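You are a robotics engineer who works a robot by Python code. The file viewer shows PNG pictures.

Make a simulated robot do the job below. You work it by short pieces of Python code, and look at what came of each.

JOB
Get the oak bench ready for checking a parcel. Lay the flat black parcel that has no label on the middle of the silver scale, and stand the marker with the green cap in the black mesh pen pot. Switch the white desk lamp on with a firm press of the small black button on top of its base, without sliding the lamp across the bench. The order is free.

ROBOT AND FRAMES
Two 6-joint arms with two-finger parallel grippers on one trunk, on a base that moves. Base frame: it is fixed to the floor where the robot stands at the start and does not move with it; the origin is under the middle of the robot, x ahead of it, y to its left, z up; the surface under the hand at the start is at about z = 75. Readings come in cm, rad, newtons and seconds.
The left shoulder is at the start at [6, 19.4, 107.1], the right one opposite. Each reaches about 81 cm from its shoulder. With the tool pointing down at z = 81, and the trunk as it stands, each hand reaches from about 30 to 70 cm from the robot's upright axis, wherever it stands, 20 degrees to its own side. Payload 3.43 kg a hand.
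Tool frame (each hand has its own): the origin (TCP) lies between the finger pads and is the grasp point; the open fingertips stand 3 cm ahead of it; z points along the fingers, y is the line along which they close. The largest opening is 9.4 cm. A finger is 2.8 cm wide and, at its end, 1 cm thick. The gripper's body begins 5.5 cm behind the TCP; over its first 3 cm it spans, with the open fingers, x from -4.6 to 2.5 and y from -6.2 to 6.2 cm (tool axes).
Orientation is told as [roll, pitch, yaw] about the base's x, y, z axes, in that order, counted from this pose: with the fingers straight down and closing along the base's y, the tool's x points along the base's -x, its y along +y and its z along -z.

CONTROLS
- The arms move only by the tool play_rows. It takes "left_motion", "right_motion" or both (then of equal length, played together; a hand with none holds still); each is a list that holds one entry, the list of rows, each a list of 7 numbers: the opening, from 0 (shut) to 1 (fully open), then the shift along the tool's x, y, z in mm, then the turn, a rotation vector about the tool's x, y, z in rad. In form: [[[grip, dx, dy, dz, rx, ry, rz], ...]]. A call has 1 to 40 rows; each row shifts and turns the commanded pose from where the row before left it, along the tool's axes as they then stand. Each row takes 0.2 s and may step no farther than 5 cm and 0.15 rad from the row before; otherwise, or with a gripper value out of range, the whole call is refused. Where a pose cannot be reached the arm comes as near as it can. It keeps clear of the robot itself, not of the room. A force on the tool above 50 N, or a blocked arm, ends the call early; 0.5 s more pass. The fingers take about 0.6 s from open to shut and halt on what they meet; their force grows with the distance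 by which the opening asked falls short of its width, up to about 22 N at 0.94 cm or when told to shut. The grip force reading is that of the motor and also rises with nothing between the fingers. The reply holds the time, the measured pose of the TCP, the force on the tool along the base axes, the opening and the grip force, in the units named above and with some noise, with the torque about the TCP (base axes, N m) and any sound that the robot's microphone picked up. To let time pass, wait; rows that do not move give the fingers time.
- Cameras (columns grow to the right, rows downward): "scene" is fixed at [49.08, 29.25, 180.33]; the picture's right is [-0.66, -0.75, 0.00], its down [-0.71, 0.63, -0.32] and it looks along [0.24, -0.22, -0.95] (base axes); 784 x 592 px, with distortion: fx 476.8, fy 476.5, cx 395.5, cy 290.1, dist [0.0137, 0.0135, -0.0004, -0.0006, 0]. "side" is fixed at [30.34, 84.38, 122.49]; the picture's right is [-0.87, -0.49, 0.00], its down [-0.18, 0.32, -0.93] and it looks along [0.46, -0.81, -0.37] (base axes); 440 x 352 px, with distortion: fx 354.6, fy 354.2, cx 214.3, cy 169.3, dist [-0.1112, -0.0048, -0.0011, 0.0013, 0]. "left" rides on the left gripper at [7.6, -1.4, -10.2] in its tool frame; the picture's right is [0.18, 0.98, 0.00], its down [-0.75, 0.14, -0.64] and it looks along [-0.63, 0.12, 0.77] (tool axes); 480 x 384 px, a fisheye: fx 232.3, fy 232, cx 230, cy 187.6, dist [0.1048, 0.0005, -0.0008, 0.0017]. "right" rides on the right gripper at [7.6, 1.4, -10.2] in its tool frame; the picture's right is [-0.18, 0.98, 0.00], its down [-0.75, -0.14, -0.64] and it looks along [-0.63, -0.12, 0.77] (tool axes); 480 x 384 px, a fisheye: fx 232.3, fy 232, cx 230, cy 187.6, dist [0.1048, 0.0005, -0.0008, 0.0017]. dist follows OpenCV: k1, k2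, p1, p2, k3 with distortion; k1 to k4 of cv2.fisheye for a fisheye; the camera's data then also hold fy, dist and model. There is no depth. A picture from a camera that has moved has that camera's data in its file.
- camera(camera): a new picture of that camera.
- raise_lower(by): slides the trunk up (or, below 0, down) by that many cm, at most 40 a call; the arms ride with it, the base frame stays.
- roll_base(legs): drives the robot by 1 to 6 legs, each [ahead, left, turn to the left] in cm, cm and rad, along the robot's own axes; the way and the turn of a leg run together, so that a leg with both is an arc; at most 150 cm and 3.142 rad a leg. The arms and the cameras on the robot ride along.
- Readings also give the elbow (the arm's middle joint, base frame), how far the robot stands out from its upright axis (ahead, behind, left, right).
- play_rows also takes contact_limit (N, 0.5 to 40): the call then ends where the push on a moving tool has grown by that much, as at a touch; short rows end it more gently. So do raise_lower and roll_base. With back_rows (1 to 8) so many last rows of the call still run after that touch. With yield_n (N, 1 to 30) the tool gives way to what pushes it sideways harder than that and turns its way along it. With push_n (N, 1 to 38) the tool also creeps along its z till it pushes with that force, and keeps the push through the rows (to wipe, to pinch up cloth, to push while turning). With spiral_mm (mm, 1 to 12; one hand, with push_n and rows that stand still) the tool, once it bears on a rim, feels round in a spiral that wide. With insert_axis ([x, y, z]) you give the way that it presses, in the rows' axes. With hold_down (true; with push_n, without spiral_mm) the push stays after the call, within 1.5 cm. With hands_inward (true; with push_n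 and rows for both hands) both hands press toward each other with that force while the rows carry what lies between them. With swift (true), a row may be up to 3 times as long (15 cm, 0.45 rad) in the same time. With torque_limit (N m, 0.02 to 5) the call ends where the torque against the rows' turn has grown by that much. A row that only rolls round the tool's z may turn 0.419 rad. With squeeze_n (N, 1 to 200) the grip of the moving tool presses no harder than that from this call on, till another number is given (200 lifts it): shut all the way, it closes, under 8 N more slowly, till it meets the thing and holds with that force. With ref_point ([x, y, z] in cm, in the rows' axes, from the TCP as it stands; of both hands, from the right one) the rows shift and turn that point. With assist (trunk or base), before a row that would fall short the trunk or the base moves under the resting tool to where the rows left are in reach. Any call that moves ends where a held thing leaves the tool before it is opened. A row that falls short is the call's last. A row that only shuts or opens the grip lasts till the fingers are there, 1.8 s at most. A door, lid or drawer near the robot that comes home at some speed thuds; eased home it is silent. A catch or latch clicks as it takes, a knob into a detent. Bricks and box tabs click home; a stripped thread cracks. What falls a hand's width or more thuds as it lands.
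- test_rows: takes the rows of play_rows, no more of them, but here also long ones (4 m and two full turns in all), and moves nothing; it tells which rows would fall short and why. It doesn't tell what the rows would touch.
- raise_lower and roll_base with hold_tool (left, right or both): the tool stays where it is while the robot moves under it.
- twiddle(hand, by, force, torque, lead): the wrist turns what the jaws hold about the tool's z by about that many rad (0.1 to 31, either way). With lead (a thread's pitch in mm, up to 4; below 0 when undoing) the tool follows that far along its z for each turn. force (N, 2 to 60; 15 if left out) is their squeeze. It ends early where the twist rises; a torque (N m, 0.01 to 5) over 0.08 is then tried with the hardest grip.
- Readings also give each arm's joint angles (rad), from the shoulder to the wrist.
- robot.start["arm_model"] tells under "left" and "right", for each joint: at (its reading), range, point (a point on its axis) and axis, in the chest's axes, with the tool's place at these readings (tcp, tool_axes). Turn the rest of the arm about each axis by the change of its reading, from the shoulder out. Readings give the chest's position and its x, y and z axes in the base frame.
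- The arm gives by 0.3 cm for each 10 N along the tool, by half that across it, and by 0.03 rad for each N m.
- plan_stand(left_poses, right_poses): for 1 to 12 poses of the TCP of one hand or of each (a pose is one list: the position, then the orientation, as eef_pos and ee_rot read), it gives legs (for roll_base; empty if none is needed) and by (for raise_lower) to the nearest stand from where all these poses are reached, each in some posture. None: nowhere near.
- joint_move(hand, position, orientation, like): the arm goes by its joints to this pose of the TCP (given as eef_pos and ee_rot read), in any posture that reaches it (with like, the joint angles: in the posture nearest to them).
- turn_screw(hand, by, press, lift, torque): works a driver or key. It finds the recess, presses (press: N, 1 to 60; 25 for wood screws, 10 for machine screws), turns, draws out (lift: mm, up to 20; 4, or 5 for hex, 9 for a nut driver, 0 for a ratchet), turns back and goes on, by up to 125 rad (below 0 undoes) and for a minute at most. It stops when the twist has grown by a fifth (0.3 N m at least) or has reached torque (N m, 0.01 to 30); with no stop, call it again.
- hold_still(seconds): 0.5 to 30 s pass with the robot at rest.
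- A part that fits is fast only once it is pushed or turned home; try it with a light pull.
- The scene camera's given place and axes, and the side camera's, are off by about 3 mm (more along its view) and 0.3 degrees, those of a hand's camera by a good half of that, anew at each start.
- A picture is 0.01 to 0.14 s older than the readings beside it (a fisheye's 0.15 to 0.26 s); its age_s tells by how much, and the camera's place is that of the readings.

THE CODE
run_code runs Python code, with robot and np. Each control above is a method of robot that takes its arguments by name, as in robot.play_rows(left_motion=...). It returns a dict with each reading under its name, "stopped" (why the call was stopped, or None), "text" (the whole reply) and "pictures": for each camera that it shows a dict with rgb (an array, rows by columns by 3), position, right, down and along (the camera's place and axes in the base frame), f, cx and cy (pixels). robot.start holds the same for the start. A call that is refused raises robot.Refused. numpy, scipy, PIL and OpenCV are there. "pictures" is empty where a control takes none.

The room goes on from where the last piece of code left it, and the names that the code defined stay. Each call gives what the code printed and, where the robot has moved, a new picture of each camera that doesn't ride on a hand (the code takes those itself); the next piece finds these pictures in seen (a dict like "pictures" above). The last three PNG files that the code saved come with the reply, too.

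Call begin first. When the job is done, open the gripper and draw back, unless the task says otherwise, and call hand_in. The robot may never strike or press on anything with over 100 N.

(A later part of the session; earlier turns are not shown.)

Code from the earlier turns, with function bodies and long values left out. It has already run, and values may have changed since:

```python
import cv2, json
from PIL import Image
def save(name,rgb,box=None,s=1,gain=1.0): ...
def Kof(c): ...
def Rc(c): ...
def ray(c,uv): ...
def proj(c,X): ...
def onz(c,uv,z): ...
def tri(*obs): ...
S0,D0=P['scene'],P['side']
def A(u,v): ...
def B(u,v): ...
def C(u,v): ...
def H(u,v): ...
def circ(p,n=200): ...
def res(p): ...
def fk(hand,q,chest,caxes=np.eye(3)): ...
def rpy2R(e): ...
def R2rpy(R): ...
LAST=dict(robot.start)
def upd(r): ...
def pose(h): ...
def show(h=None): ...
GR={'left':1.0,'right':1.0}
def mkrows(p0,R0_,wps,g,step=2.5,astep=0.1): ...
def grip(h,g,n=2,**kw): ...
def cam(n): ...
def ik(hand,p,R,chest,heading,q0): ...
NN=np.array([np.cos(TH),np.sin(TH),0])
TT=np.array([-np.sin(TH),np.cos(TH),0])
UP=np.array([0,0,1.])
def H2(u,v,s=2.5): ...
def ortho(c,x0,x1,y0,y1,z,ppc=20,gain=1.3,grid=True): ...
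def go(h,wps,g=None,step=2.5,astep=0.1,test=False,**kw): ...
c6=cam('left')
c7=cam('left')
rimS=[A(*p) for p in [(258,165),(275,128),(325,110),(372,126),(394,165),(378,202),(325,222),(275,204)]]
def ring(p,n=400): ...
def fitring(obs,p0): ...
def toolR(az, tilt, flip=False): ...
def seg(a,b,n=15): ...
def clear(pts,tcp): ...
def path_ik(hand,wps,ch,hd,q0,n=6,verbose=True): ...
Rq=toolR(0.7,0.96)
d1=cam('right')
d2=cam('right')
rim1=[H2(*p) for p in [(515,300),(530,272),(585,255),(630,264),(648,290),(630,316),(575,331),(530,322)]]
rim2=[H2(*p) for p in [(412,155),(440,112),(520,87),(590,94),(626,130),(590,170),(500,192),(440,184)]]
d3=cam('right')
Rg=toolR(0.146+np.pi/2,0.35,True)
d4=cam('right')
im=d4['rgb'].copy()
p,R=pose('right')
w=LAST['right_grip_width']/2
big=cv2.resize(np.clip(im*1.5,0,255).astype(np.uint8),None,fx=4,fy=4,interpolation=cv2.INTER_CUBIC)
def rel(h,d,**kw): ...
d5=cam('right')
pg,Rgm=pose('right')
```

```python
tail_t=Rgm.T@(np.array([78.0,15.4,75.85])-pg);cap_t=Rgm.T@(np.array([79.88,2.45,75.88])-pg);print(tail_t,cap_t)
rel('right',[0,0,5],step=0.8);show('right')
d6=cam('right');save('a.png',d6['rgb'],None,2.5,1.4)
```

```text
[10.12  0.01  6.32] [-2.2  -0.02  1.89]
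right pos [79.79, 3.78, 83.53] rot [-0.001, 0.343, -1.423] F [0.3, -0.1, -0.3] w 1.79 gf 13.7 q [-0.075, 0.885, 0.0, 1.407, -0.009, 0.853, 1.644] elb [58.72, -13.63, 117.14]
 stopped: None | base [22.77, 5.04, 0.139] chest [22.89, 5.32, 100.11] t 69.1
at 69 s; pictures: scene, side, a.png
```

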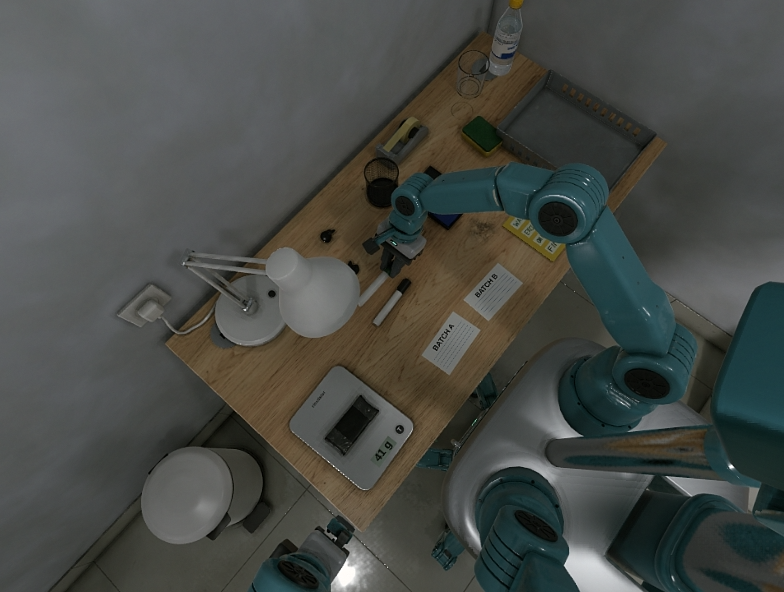

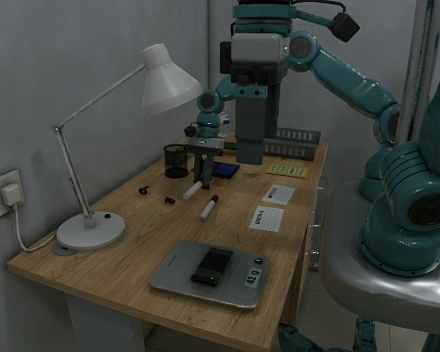

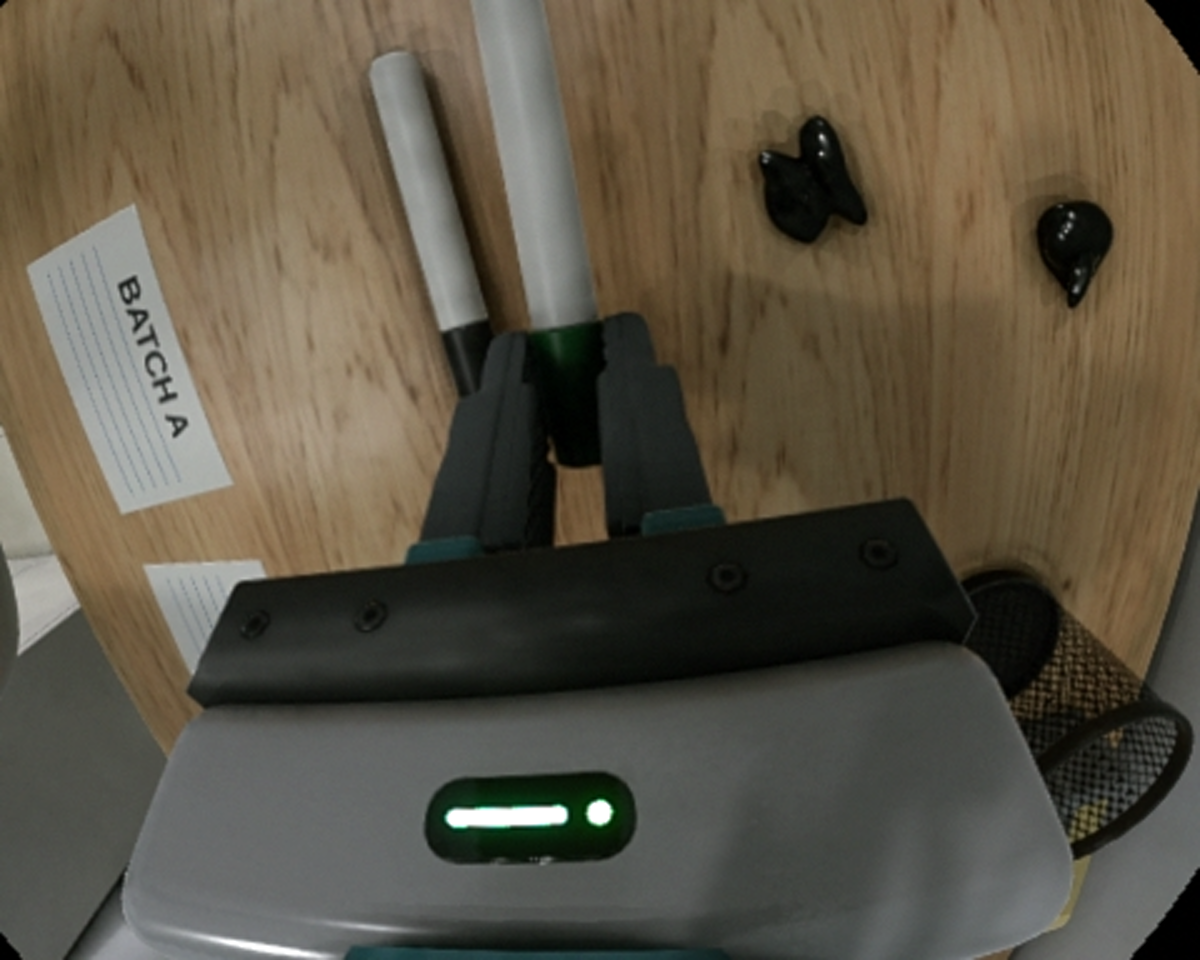

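```python
rim6=[H2(*p) for p in [(1050,765),(1090,728),(1150,704),(1183,730),(1165,785),(1120,830),(1085,850)]]
pr,e=fitring([(d1,rim1),(d2,rim2),(d6,rim6)],[98,-9,84.7,3.7]);print(pr,e)
POT=np.array([98.2,-9.0,0]);av=np.array([np.cos(.7),np.sin(.7),0])
def tcp_for_tail(t,R): return np.array(t)-R@tail_t
pa=tcp_for_tail(POT+0.6*av+UP*87.5,Rq);pb=tcp_for_tail(POT-1.7*av+UP*75.2,Rq);print(pa,pb,Rq@(tail_t-cap_t))
wps=[([80,0,95],Rg),([82,-7,99],rpy2R([0,0,-0.5])),([87,-13,101],toolR(0.6,0.6)),(pa+[-2,-1.7,2],Rq),(pa,Rq)]
r=go('right',wps,test=True,step=5,astep=.15)
if 'every row' in r['text']:
    go('right',wps,step=1.8,astep=0.08);show('right')
    d7=cam('right');save('a.png',d7['rgb'],None,2.5,1.4)
```

```text
[98.31 -8.96 84.19  3.92] [0.5  0.14 0.81 1.44 0.4  1.12 1.2  1.35 0.15 0.29 0.42 0.92 0.17 0.86
 0.98 0.71 0.48 2.13 1.15 3.82 1.14 0.38 0.98]
[99.14 -8.22 99.41] [97.38 -9.7  87.11] [ -2.64  -2.19 -12.63]
23 every row is in reach
right pos [98.99, -8.44, 99.3] rot [0.018, -0.964, 0.684] F [0.8, -0.8, 0.8] w 1.79 gf 13.4 q [0.173, 0.834, 0.0, 1.004, 0.593, 0.635, -1.236] elb [58.4, -19.83, 116.45]
 stopped: None | base [22.77, 5.03, 0.139] chest [22.85, 5.3, 100.11] t 79.0
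at 79 s; pictures: scene, side, a.png
```

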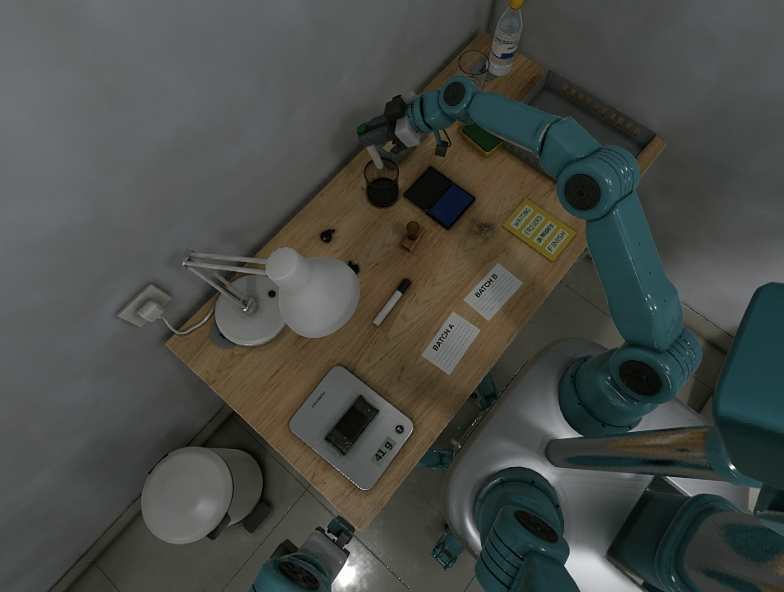

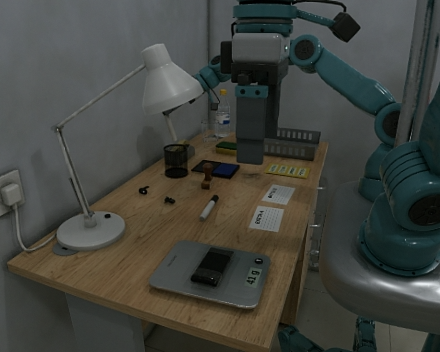

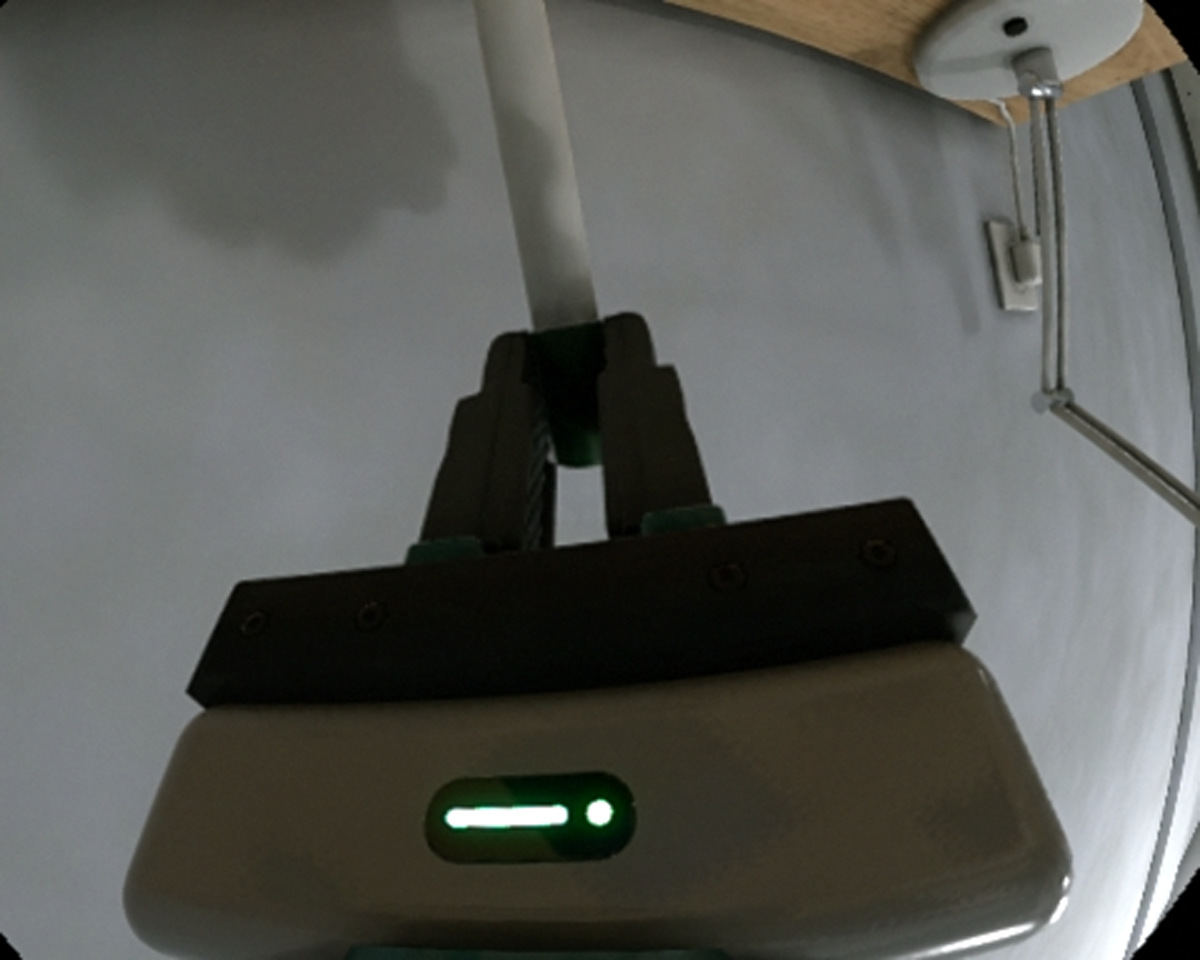

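```python
p,R=pose('right');T=p+R@tail_t;print(T,proj(seen['scene'],T),proj(seen['side'],T))
def crop(c,box,s,gain=1.7):
    im=np.clip(c['rgb'][box[1]:box[3],box[0]:box[2]]*gain,0,255).astype(np.uint8)
    return cv2.resize(im,None,fx=s,fy=s,interpolation=cv2.INTER_CUBIC)
Image.fromarray(np.hstack([crop(seen['scene'],(345,115,425,215),7),crop(seen['side'],(140,90,220,190),7)])).save('a.png')
```

```text
[98.46 -8.71 87.39] [[376.31 163.89]] [[173.94 140.31]]
at 79 s; pictures: a.png
```

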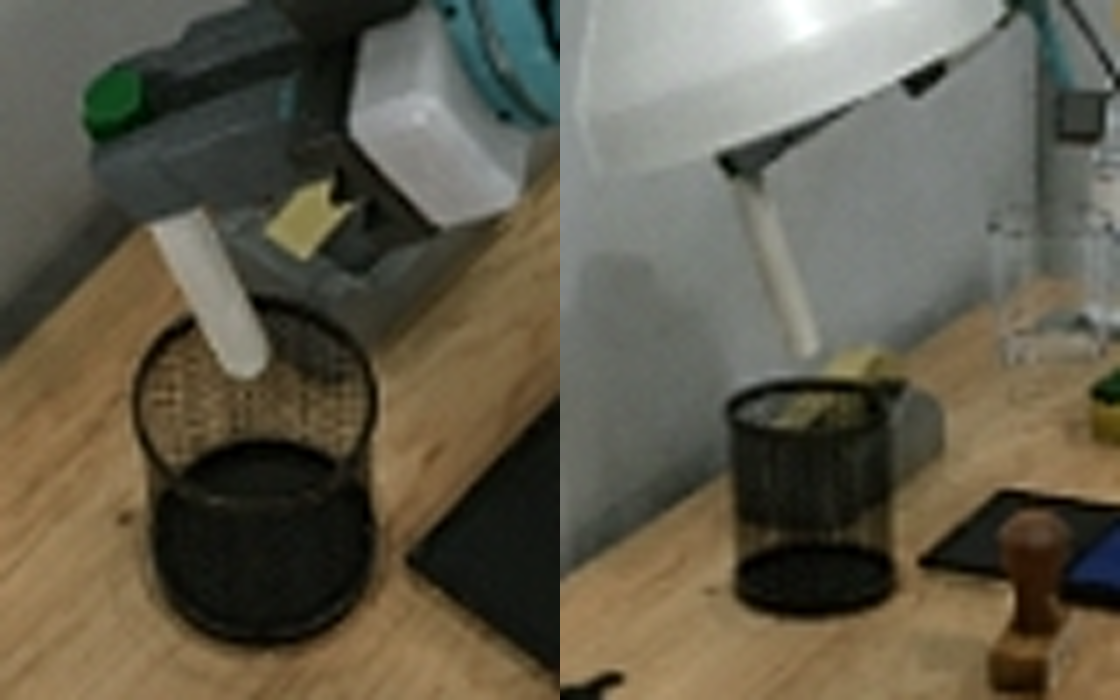

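```python
print(tri((seen['scene'],(379.6,166)),(seen['side'],(174.9,139.6))))
pm=tcp_for_tail(POT-0.9*av+UP*78,Rq)
go('right',[(pm,Rq)],step=0.6,contact_limit=3);show('right')
d8=cam('right');save('b.png',d8['rgb'],None,2.5,1.6)
Image.fromarray(np.hstack([crop(cam('scene'),(345,115,465,215),6),crop(cam('side'),(140,90,240,190),6)])).save('a.png')
```

```text
(array([97.66, -8.65, 87.71]), [0.3, 0.3])
right pos [98.19, -9.05, 89.81] rot [-0.014, -0.956, 0.71] F [0.8, 0.8, -0.2] w 1.79 gf 13.3 q [0.241, 0.916, 0.0, 1.155, 0.876, 0.494, -1.62] elb [59.32, -21.0, 113.22]
 stopped: None | base [22.77, 5.04, 0.139] chest [22.88, 5.33, 100.11] t 83.8
at 84 s; pictures: scene, side, b.png, a.png
```

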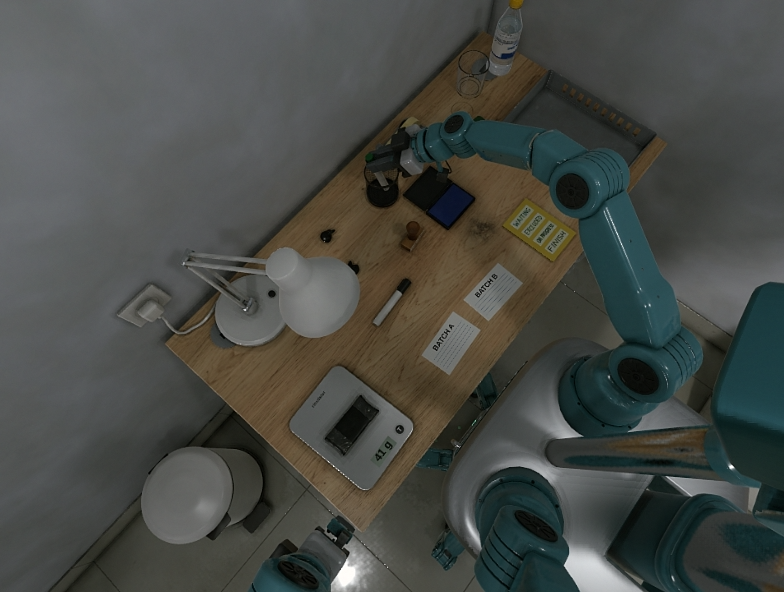

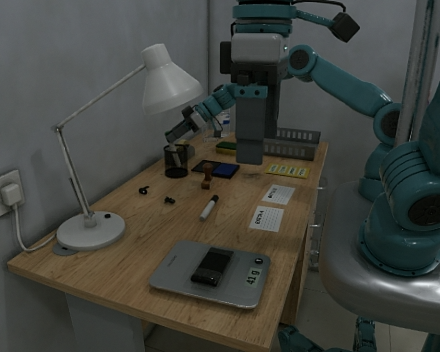

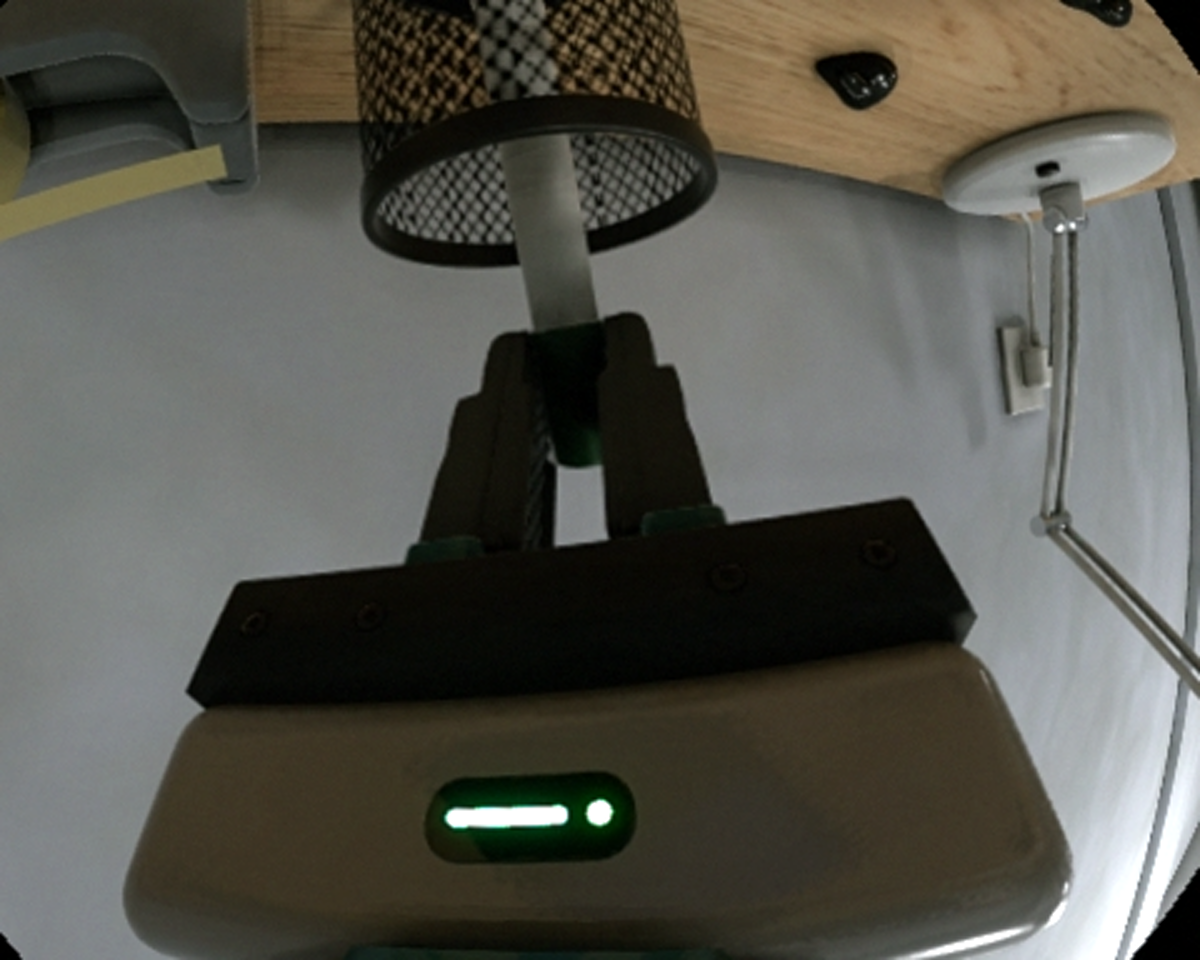

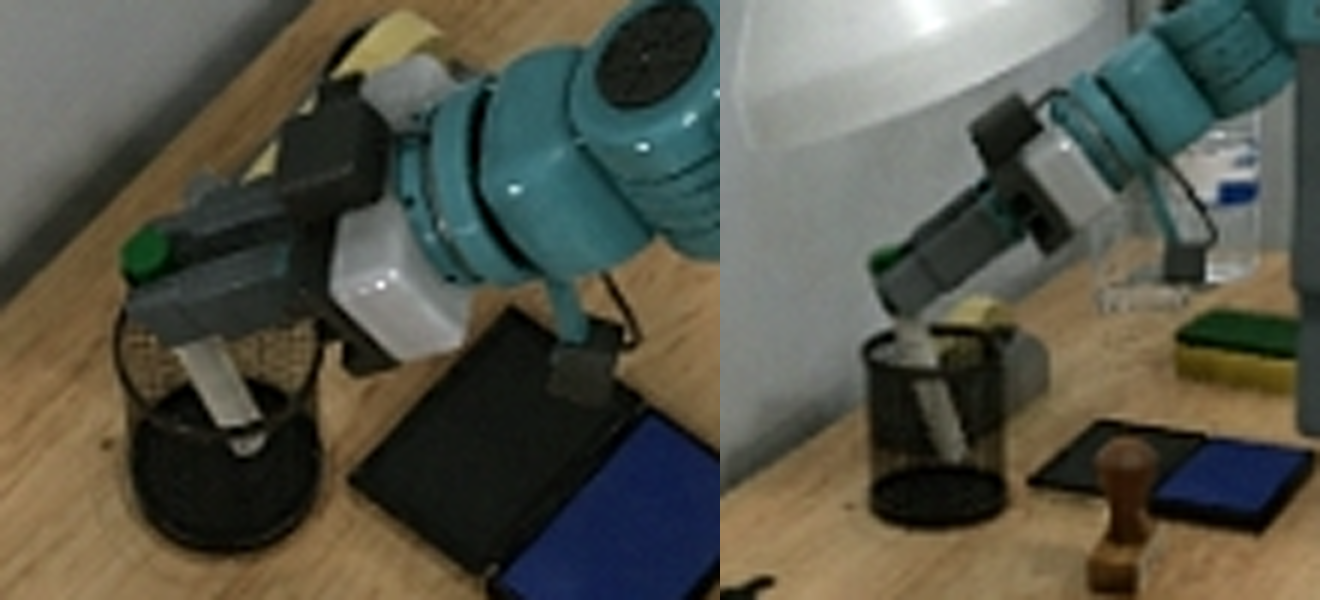

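```python
rel('right',-0.35*av+UP*-2.8,step=0.15,contact_limit=2);show('right')
p,R=pose('right');print('tail',p+R@tail_t)
d9=cam('right');save('b.png',d9['rgb'],None,2.5,1.6)
Image.fromarray(np.hstack([crop(cam('scene'),(345,115,465,215),6),crop(cam('side'),(140,90,240,190),6)])).save('a.png')
```

```text
!! stopped in row 19 (right hand): the force on the tool changed by as much as was asked; the commanded pose now lies on the row's line, as far along as the tool got []
right pos [97.79, -9.35, 87.45] rot [-0.014, -0.956, 0.71] F [0.2, -0.2, -0.6] w 1.79 gf 13.4 q [0.26, 0.948, 0.0, 1.171, 0.96, 0.478, -1.723] elb [59.81, -21.39, 112.43]
 stopped: stopped in row 19 (right hand): the force on the tool changed by as much as was asked; the commanded pose now lies on the row's line, as far along as the tool got | base [22.77, 5.04, 0.139] chest [22.86, 5.33, 100.1] t 88.1
tail [97.33 -9.85 75.54]
at 88 s; pictures: scene, side, b.png, a.png
```

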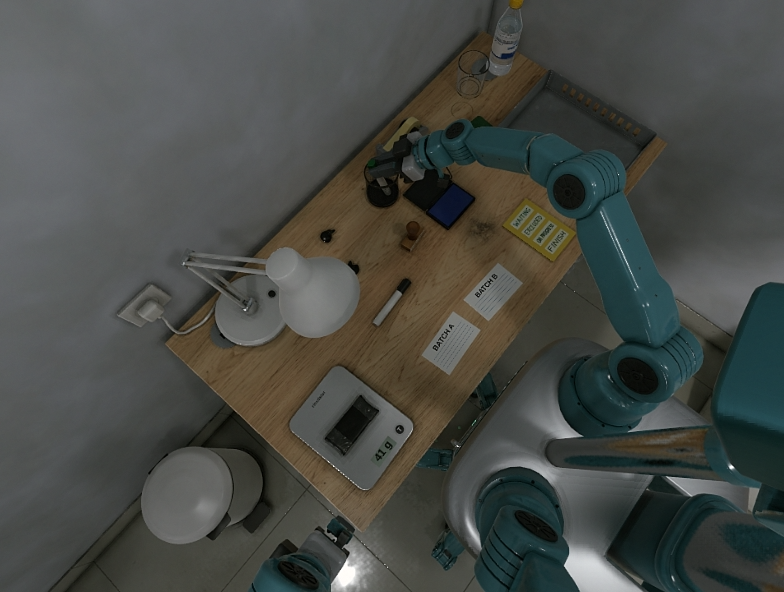

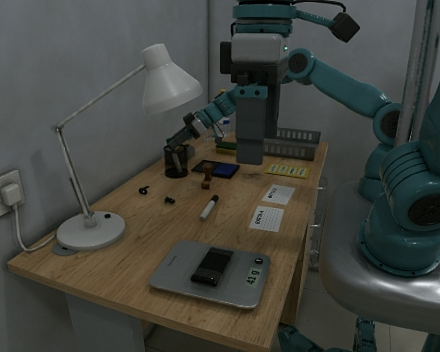

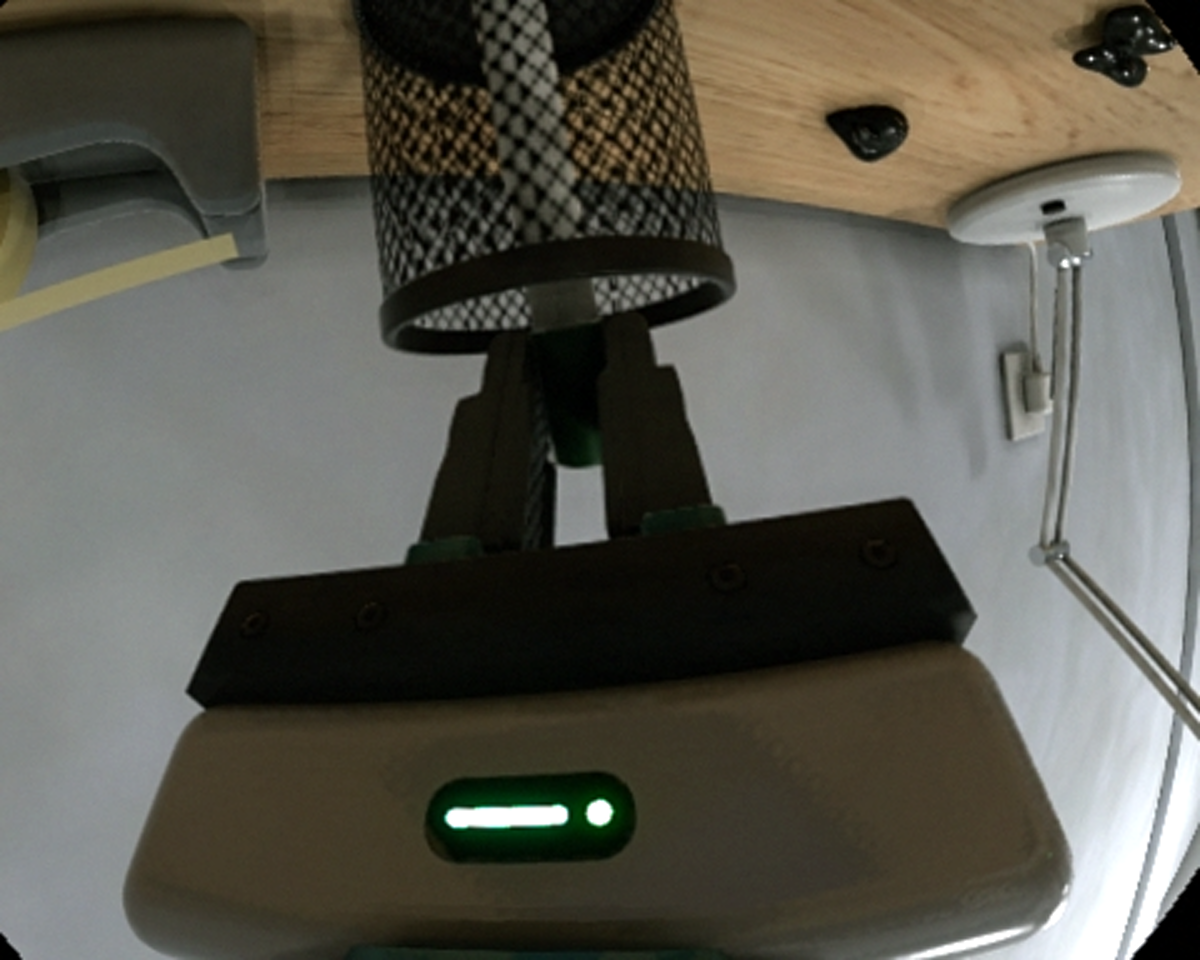

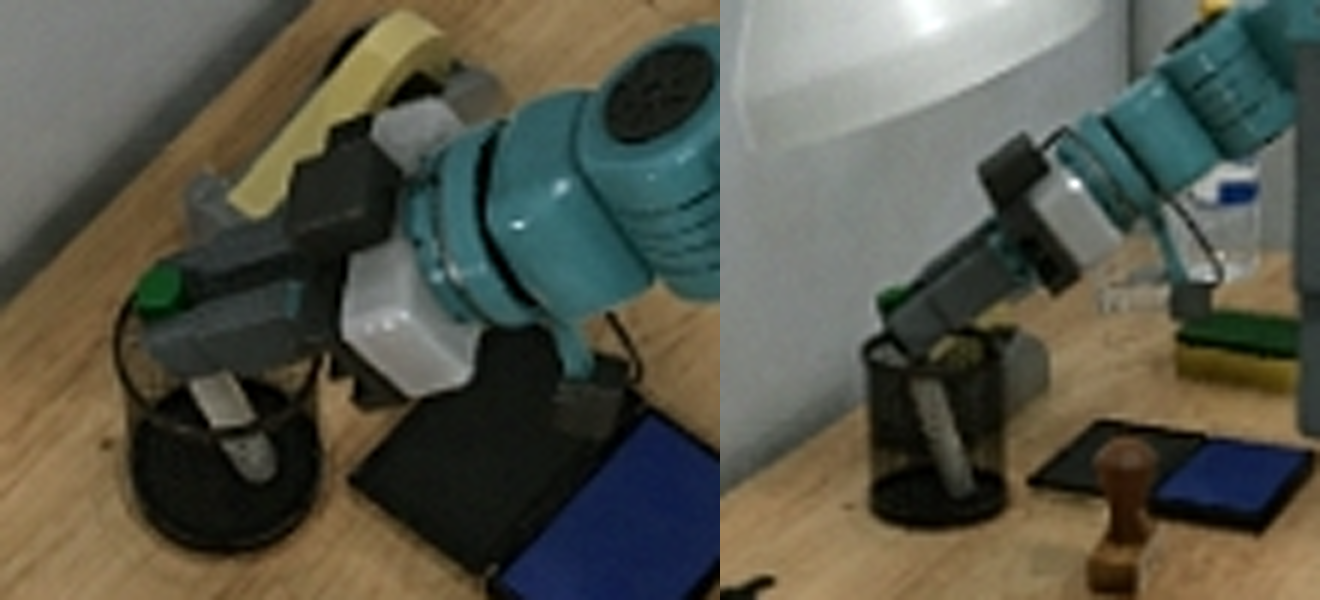

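```python
GR['right']=0.31
r=upd(robot.play_rows(right_motion=[[[0.31,0,0,0,0,0,0]]*4]));show('right')
p,R=pose('right')
go('right',[(p-2*av+UP*3.5,R),(p-7*av+UP*8,R)],step=0.8);show('right')
d10=cam('right');save('b.png',d10['rgb'],None,2.5,1.6)
Image.fromarray(np.hstack([crop(cam('scene'),(345,115,465,215),6),crop(cam('side'),(140,90,240,190),6)])).save('a.png')
```

```text
right pos [97.81, -9.35, 87.43] rot [-0.014, -0.956, 0.71] F [0.1, 0.2, 0.0] w 2.9 gf 0.0 q [0.26, 0.948, 0.0, 1.171, 0.96, 0.478, -1.724] elb [59.81, -21.39, 112.43]
 stopped: None | base [22.77, 5.04, 0.139] chest [22.88, 5.33, 100.11] t 89.2
right pos [92.59, -14.02, 95.29] rot [-0.014, -0.956, 0.71] F [-0.1, 0.1, 0.1] w 2.9 gf 0.0 q [0.309, 0.646, 0.0, 1.426, 0.913, 0.539, -1.698] elb [54.28, -24.22, 119.87]
 stopped: None | base [22.77, 5.04, 0.139] chest [22.9, 5.33, 100.11] t 92.7
at 93 s; pictures: scene, side, b.png, a.png
```

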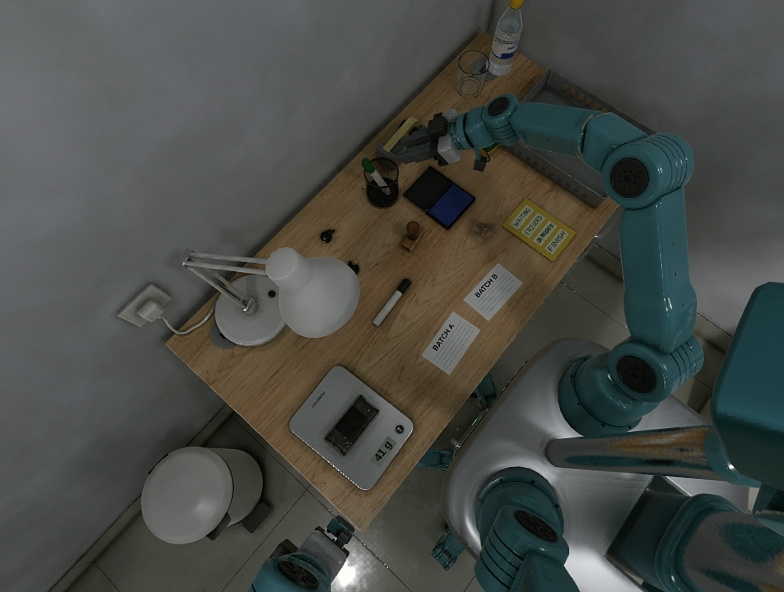

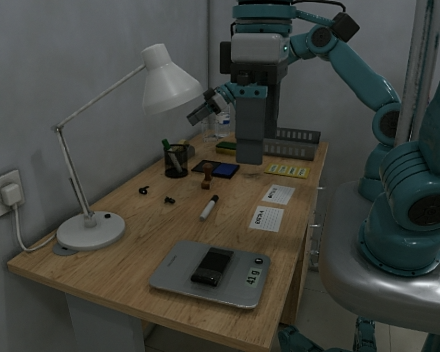

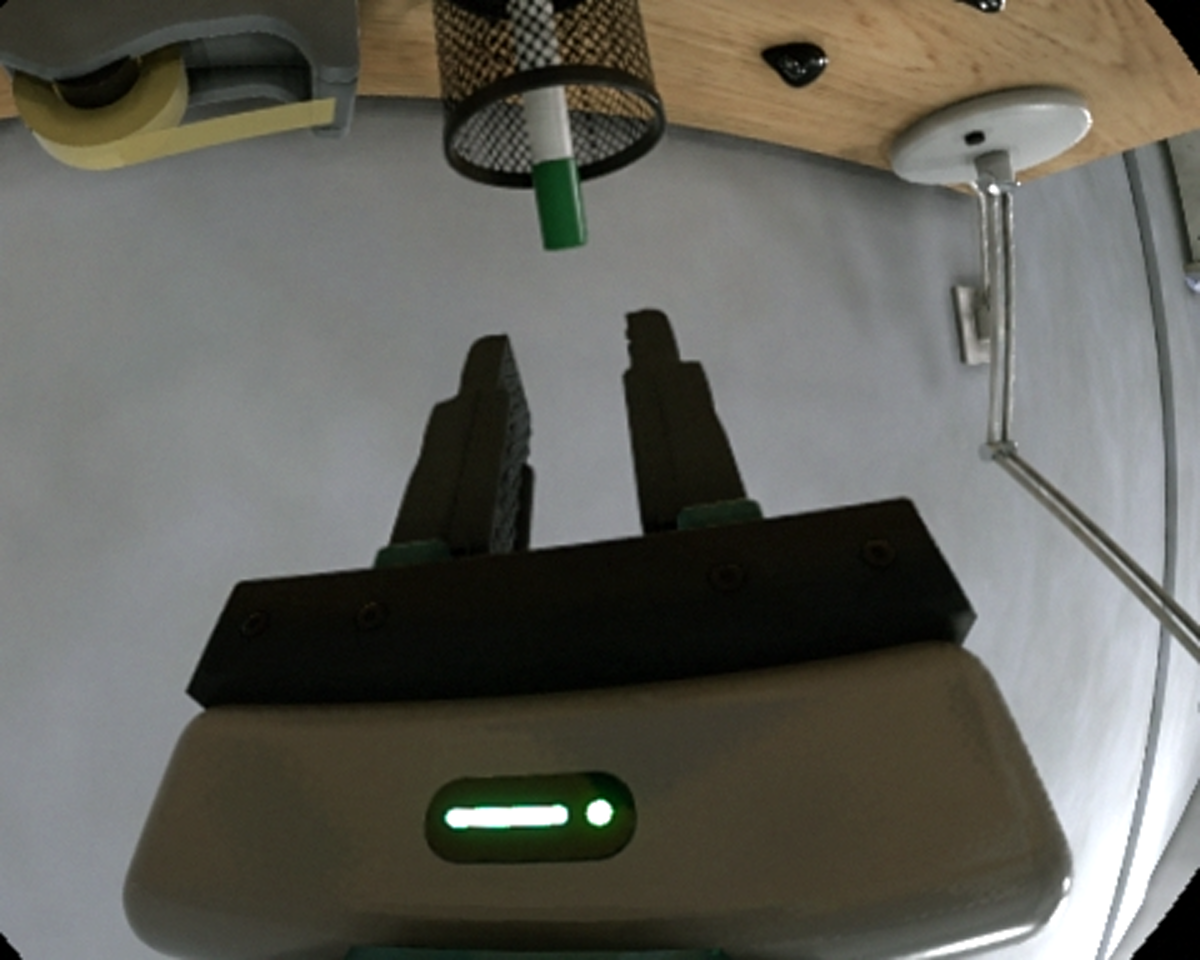

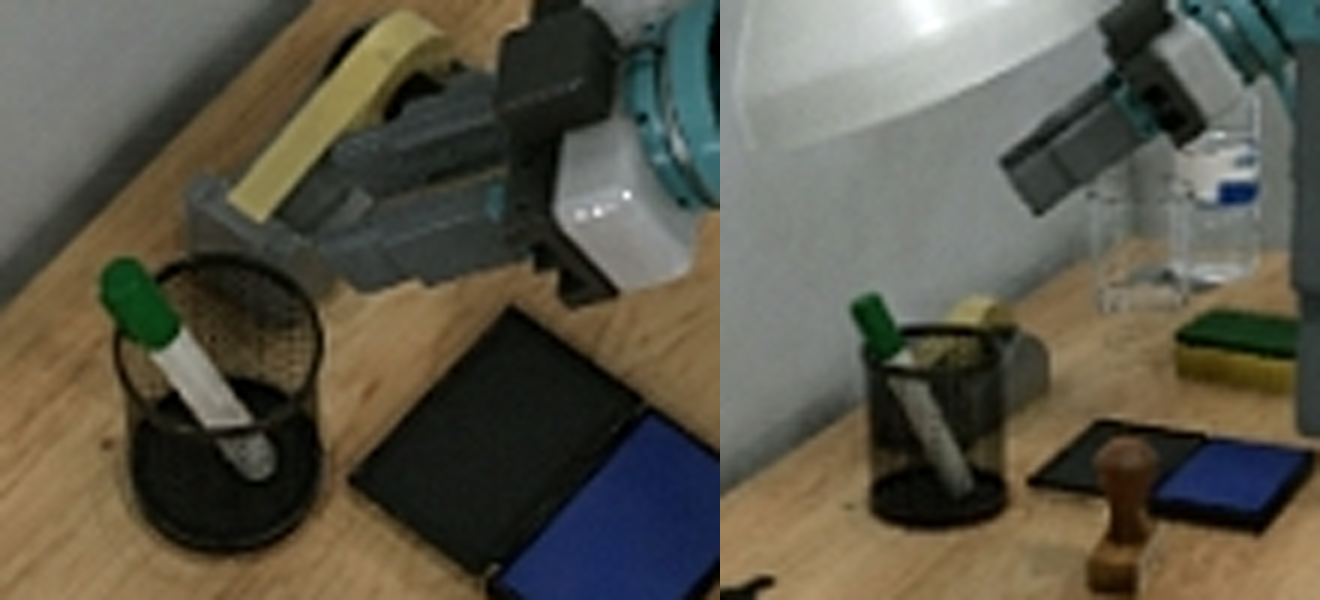

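```python
bobs=[(d1,H2(942,288)),(d2,H2(960,139)),(d7,H2(1015,26)),(d8,H2(1048,168)),(d9,H2(1053,206)),(c6,H2(1103,609)),(c7,H2(1061,560))]
print(tri(*bobs))
BT=np.array([94.5,28.0,77.6])
Rb=toolR(0.85,0.72);edge=np.array([1.4,0,3.0])
def tcp_for_edge(e,R): return np.array(e)-R@edge
ph=tcp_for_edge(BT+UP*3,Rb);print(ph)
wps=[([87,-8,94],toolR(0.85,0.8)),([87,8,88],Rb),([89,19,85],Rb),(ph,Rb),(ph-UP*3.6,Rb)]
q=path_ik('right',[pose('right')]+wps,np.array(LAST['chest position']),0.141,LAST['right_joint angles'],n=3)
r=go('right',wps,test=True)
```

```text
(array([94.61, 28.18, 76.88]), [0.13, 0.13, 0.06, 0.2, 0.23, 0.28, 0.07])
[93.89 27.3  83.78]
   [ 90.73 -12.01  94.86] [ 0.28  0.61  0.    1.49  0.83  0.53 -1.65] 0.0 [38.9, 34.3]
   [ 88.86 -10.01  94.43] [ 0.24  0.59  0.    1.55  0.75  0.52 -1.59] 0.0 [36.9, 32.2]
   [87. -8. 94.] [ 0.2   0.57  0.    1.6   0.66  0.52 -1.52] 0.0 [34.9, 30.1]
   [87.   -2.67 92.  ] [ 0.09  0.63  0.    1.62  0.63  0.4  -1.43] 0.0 [29.4, 26.0]
   [87.    2.67 90.  ] [-0.01  0.72  0.    1.61  0.54  0.31 -1.28] 0.0 [24.0, 22.3]
   [87.  8. 88.] [-0.11  0.82  0.    1.55  0.37  0.25 -1.03] 0.0 [18.9, 18.4]
   [87.67 11.67 87.  ] [-0.17  0.9   0.    1.46  0.26  0.24 -0.87] 0.0 [15.9, 15.8]
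   [88.33 15.33 86.  ] [-0.22  0.99  0.    1.35  0.13  0.25 -0.71] 0.0 [13.3, 13.3]
   [89. 19. 85.] [-0.27  1.09  0.    1.22  0.03  0.28 -0.56] 0.0 [11.0, 11.1]
   [90.63 21.77 84.59] [-0.3   1.2   0.    1.02 -0.02  0.37 -0.49] 0.0 [9.5, 9.9]
   [92.26 24.54 84.19] [-0.32  1.35  0.    0.73 -0.04  0.51 -0.45] 0.0 [8.4, 9.2]
   [93.89 27.3  83.78] [-0.35  1.61  0.    0.23 -0.05  0.73 -0.43] 0.73 [8.7, 9.0]
   [93.89 27.3  82.58] [-0.34  1.62  0.    0.23 -0.05  0.71 -0.44] 0.76 [9.7, 10.1]
   [93.89 27.3  81.38] [-0.34  1.64  0.    0.23 -0.04  0.69 -0.45] 0.8 [10.8, 10.5]
   [93.89 27.3  80.18] [-0.33  1.66  0.    0.23 -0.04  0.67 -0.45] 0.87 [11.8, 10.3]
22 right hand would fall short: row 20 (row 20: the arm is stretched; short by 1.1 cm and 0.0 rad; no clear posture reaches the last pose from here; it does with the base 10.0 cm ahead and 0.0 to the left; with assist the robot looks for a place from which the rows are in reach)
at 93 s; pictures: scene, side
```

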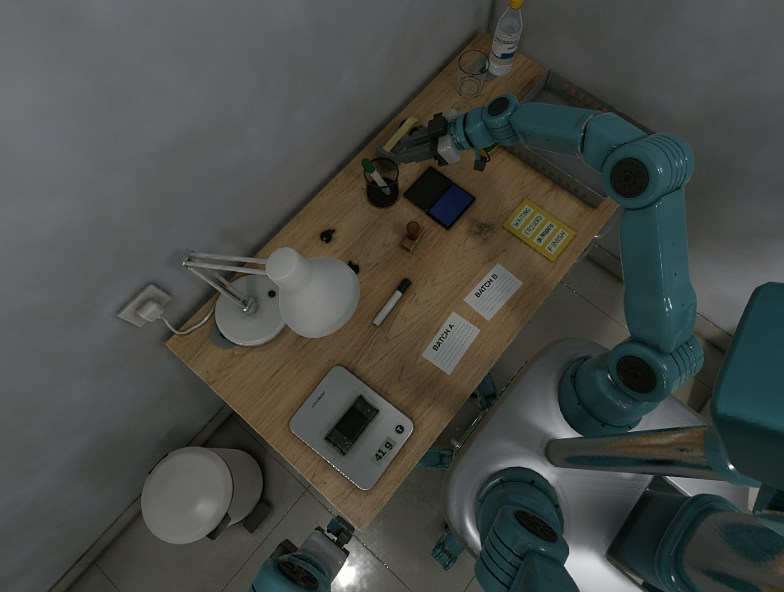

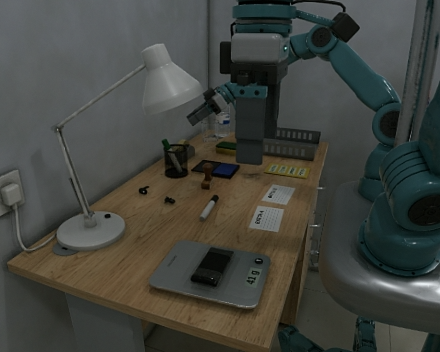

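```python
BT=np.array([94.6,28.15,77.3])
ch0=np.array(LAST['chest position'])
for dn,dt in[(0,0),(1.2,2)]:
  for az,ti in[(.8,.8),(.8,.87),(.9,.87),(1.0,.87),(.9,.95)]:
    R=toolR(az,ti);o=[]
    for h in(3,-.5):
        p=tcp_for_edge(BT+UP*h,R);q,e,pts=ik('right',p,R,ch0+dn*NN+dt*TT,.141,[-.3,1.3,0,.8,.1,.4,-.6]);o+=[q[[0,1,3,4,5]],round(e,2),clear(pts,p)]
    print(dn,dt,az,ti,*o)
```

```text
0 0 0.8 0.8 [-0.35  1.51  0.48 -0.06  0.51] 0.0 [9.3, 10.0] [-0.33  1.6   0.41 -0.04  0.5 ] 0.0 [12.4, 10.3]
0 0 0.8 0.87 [-0.33  1.43  0.69  0.03  0.33] 0.0 [10.0, 11.2] [-0.31  1.51  0.64  0.07  0.3 ] 0.0 [12.8, 10.7]
0 0 0.9 0.87 [-0.31  1.47  0.59  0.22  0.43] 0.0 [10.8, 11.4] [-0.29  1.55  0.53  0.26  0.42] 0.0 [13.5, 10.8]
0 0 1.0 0.87 [-0.28  1.55  0.39  0.3   0.6 ] 0.0 [11.8, 11.5] [-0.27  1.68  0.23  0.31  0.63] 0.1 [14.9, 11.0]
0 0 0.9 0.95 [-0.29  1.41  0.75  0.53  0.29] 0.0 [11.8, 11.8] [-0.27  1.5   0.69  0.62  0.27] 0.0 [14.4, 11.2]
1.2 2 0.8 0.8 [-0.32  1.36  0.79 -0.04  0.36] 0.0 [8.3, 10.0] [-0.3   1.43  0.76 -0.01  0.32] 0.0 [10.8, 10.3]
1.2 2 0.8 0.87 [-0.31  1.32  0.91  0.11  0.22] 0.0 [9.2, 11.2] [-0.29  1.4   0.87  0.21  0.18] 0.0 [11.5, 10.7]
1.2 2 0.9 0.87 [-0.28  1.34  0.84  0.35  0.32] 0.0 [9.9, 11.4] [-0.26  1.42  0.8   0.43  0.29] 0.0 [12.2, 10.8]
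1.2 2 1.0 0.87 [-0.26  1.38  0.74  0.44  0.44] 0.0 [10.8, 11.5] [-0.24  1.46  0.7   0.5   0.42] 0.0 [13.1, 11.0]
1.2 2 0.9 0.95 [-0.27  1.32  0.94  0.81  0.22] 0.0 [11.1, 11.8] [-0.24  1.39  0.9   0.97  0.21] 0.0 [13.3, 11.2]
at 93 s; pictures: none, as the robot has not moved
```

```python
Rb=toolR(0.9,0.9);ab=np.array([np.cos(.9),np.sin(.9),0])
ph=tcp_for_edge(BT+UP*2.5,Rb);print(ph)
pre=ph-7*ab+UP*1.5
wps=[([87,-8,95],Rb),([87.5,8,91],Rb),(pre,Rb)]
r=go('right',wps+[(ph,Rb),(ph-UP*3.3,Rb)],test=True)
if 'every row' in r['text']:
    grip('right',0,2,squeeze_n=200)
    go('right',wps,step=1.5,contact_limit=6);show('right')
    e1=cam('right');save('a.png',e1['rgb'],None,2.5,1.4)
```

```text
[93.68 26.99 82.76]
23 every row is in reach
right pos [89.29, 21.59, 84.29] rot [-0.001, -0.907, 0.899] F [-0.4, 0.2, -0.1] w 0.0 gf 17.6 q [-0.255, 1.141, 0.0, 1.251, 1.176, 0.154, -1.74] elb [60.03, -5.39, 112.25]
 stopped: None | base [22.77, 5.04, 0.139] chest [22.88, 5.31, 100.11] t 109.9
at 110 s; pictures: scene, side, a.png
```

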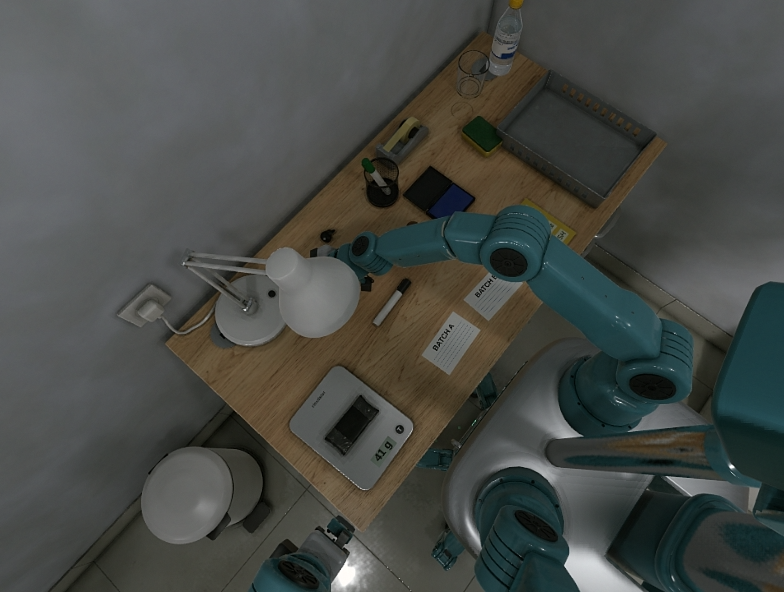

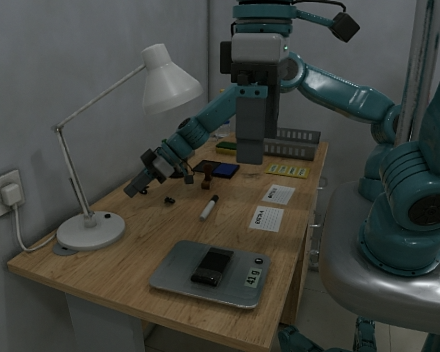

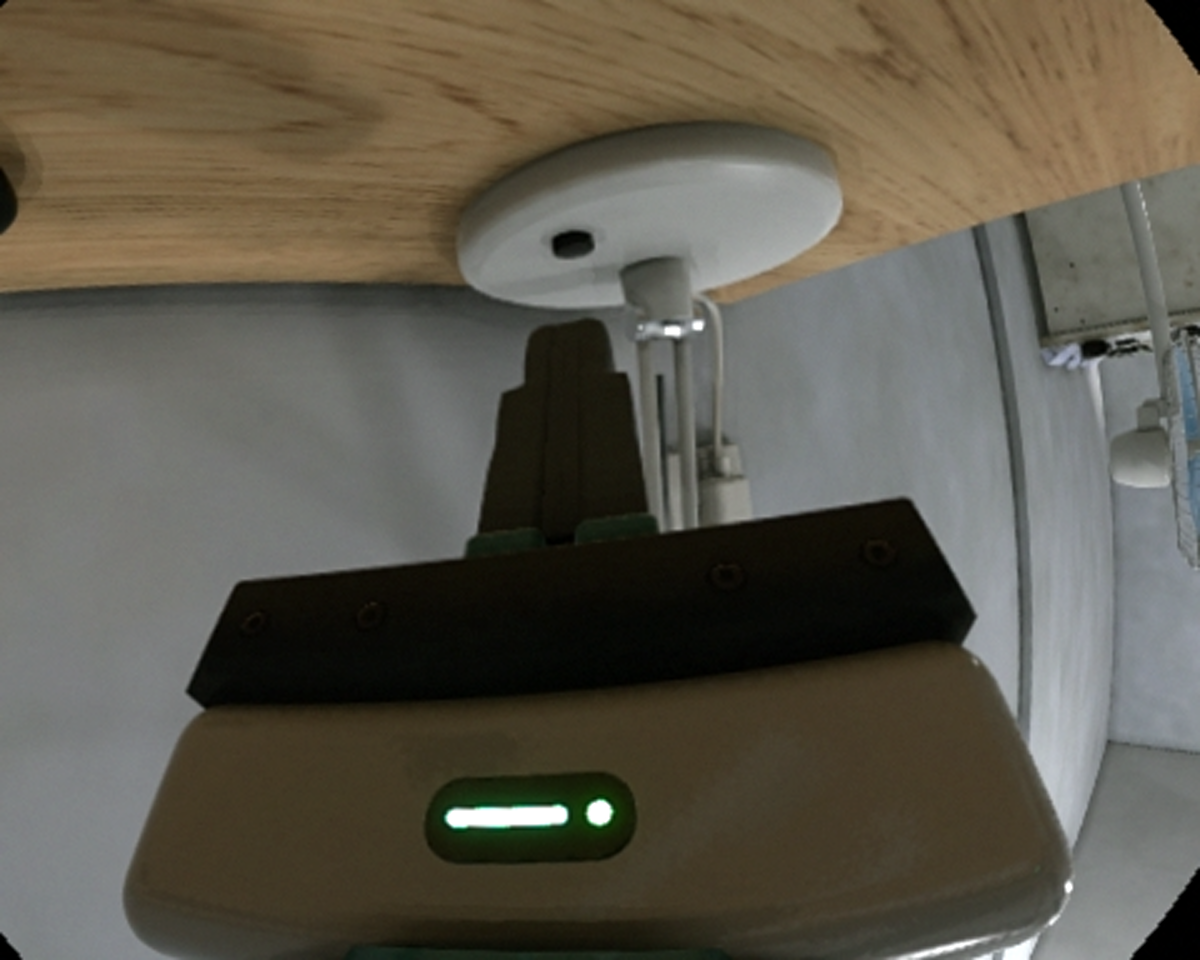

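```python
bobs.append((e1,H2(573,243)));print(tri(*bobs))
go('right',[(tcp_for_edge(BT+UP*2.0,Rb),Rb)],step=0.8,contact_limit=4);show('right')
e2=cam('right');sc_=cam('scene');sd_=cam('side')
p,R=pose('right');E=p+R@edge;print('edge',E,proj(e2,E),proj(sc_,E),proj(sd_,E))
Image.fromarray(crop(e2,(170,60,310,170),7,1.5)).save('a.png')
Image.fromarray(np.hstack([crop(sc_,(235,260,305,330),9,1.3),crop(sd_,(75,175,145,245),9,1.3)])).save('b.png')
```

```text
(array([94.6 , 28.2 , 76.87]), [0.14, 0.14, 0.08, 0.19, 0.21, 0.29, 0.1, 0.13])
right pos [93.67, 26.89, 82.38] rot [0.001, -0.899, 0.898] F [0.0, -0.4, 0.7] w 0.0 gf 17.0 q [-0.295, 1.461, 0.0, 0.648, 0.323, 0.367, -0.841] elb [60.75, -0.1, 103.39]
 stopped: None | base [22.77, 5.04, 0.139] chest [22.88, 5.33, 100.11] t 113.2
edge [94.59 28.05 79.42] [[224.9  131.72]] [[264.52 289.18]] [[105.35 208.37]]
at 113 s; pictures: scene, side, a.png, b.png
```

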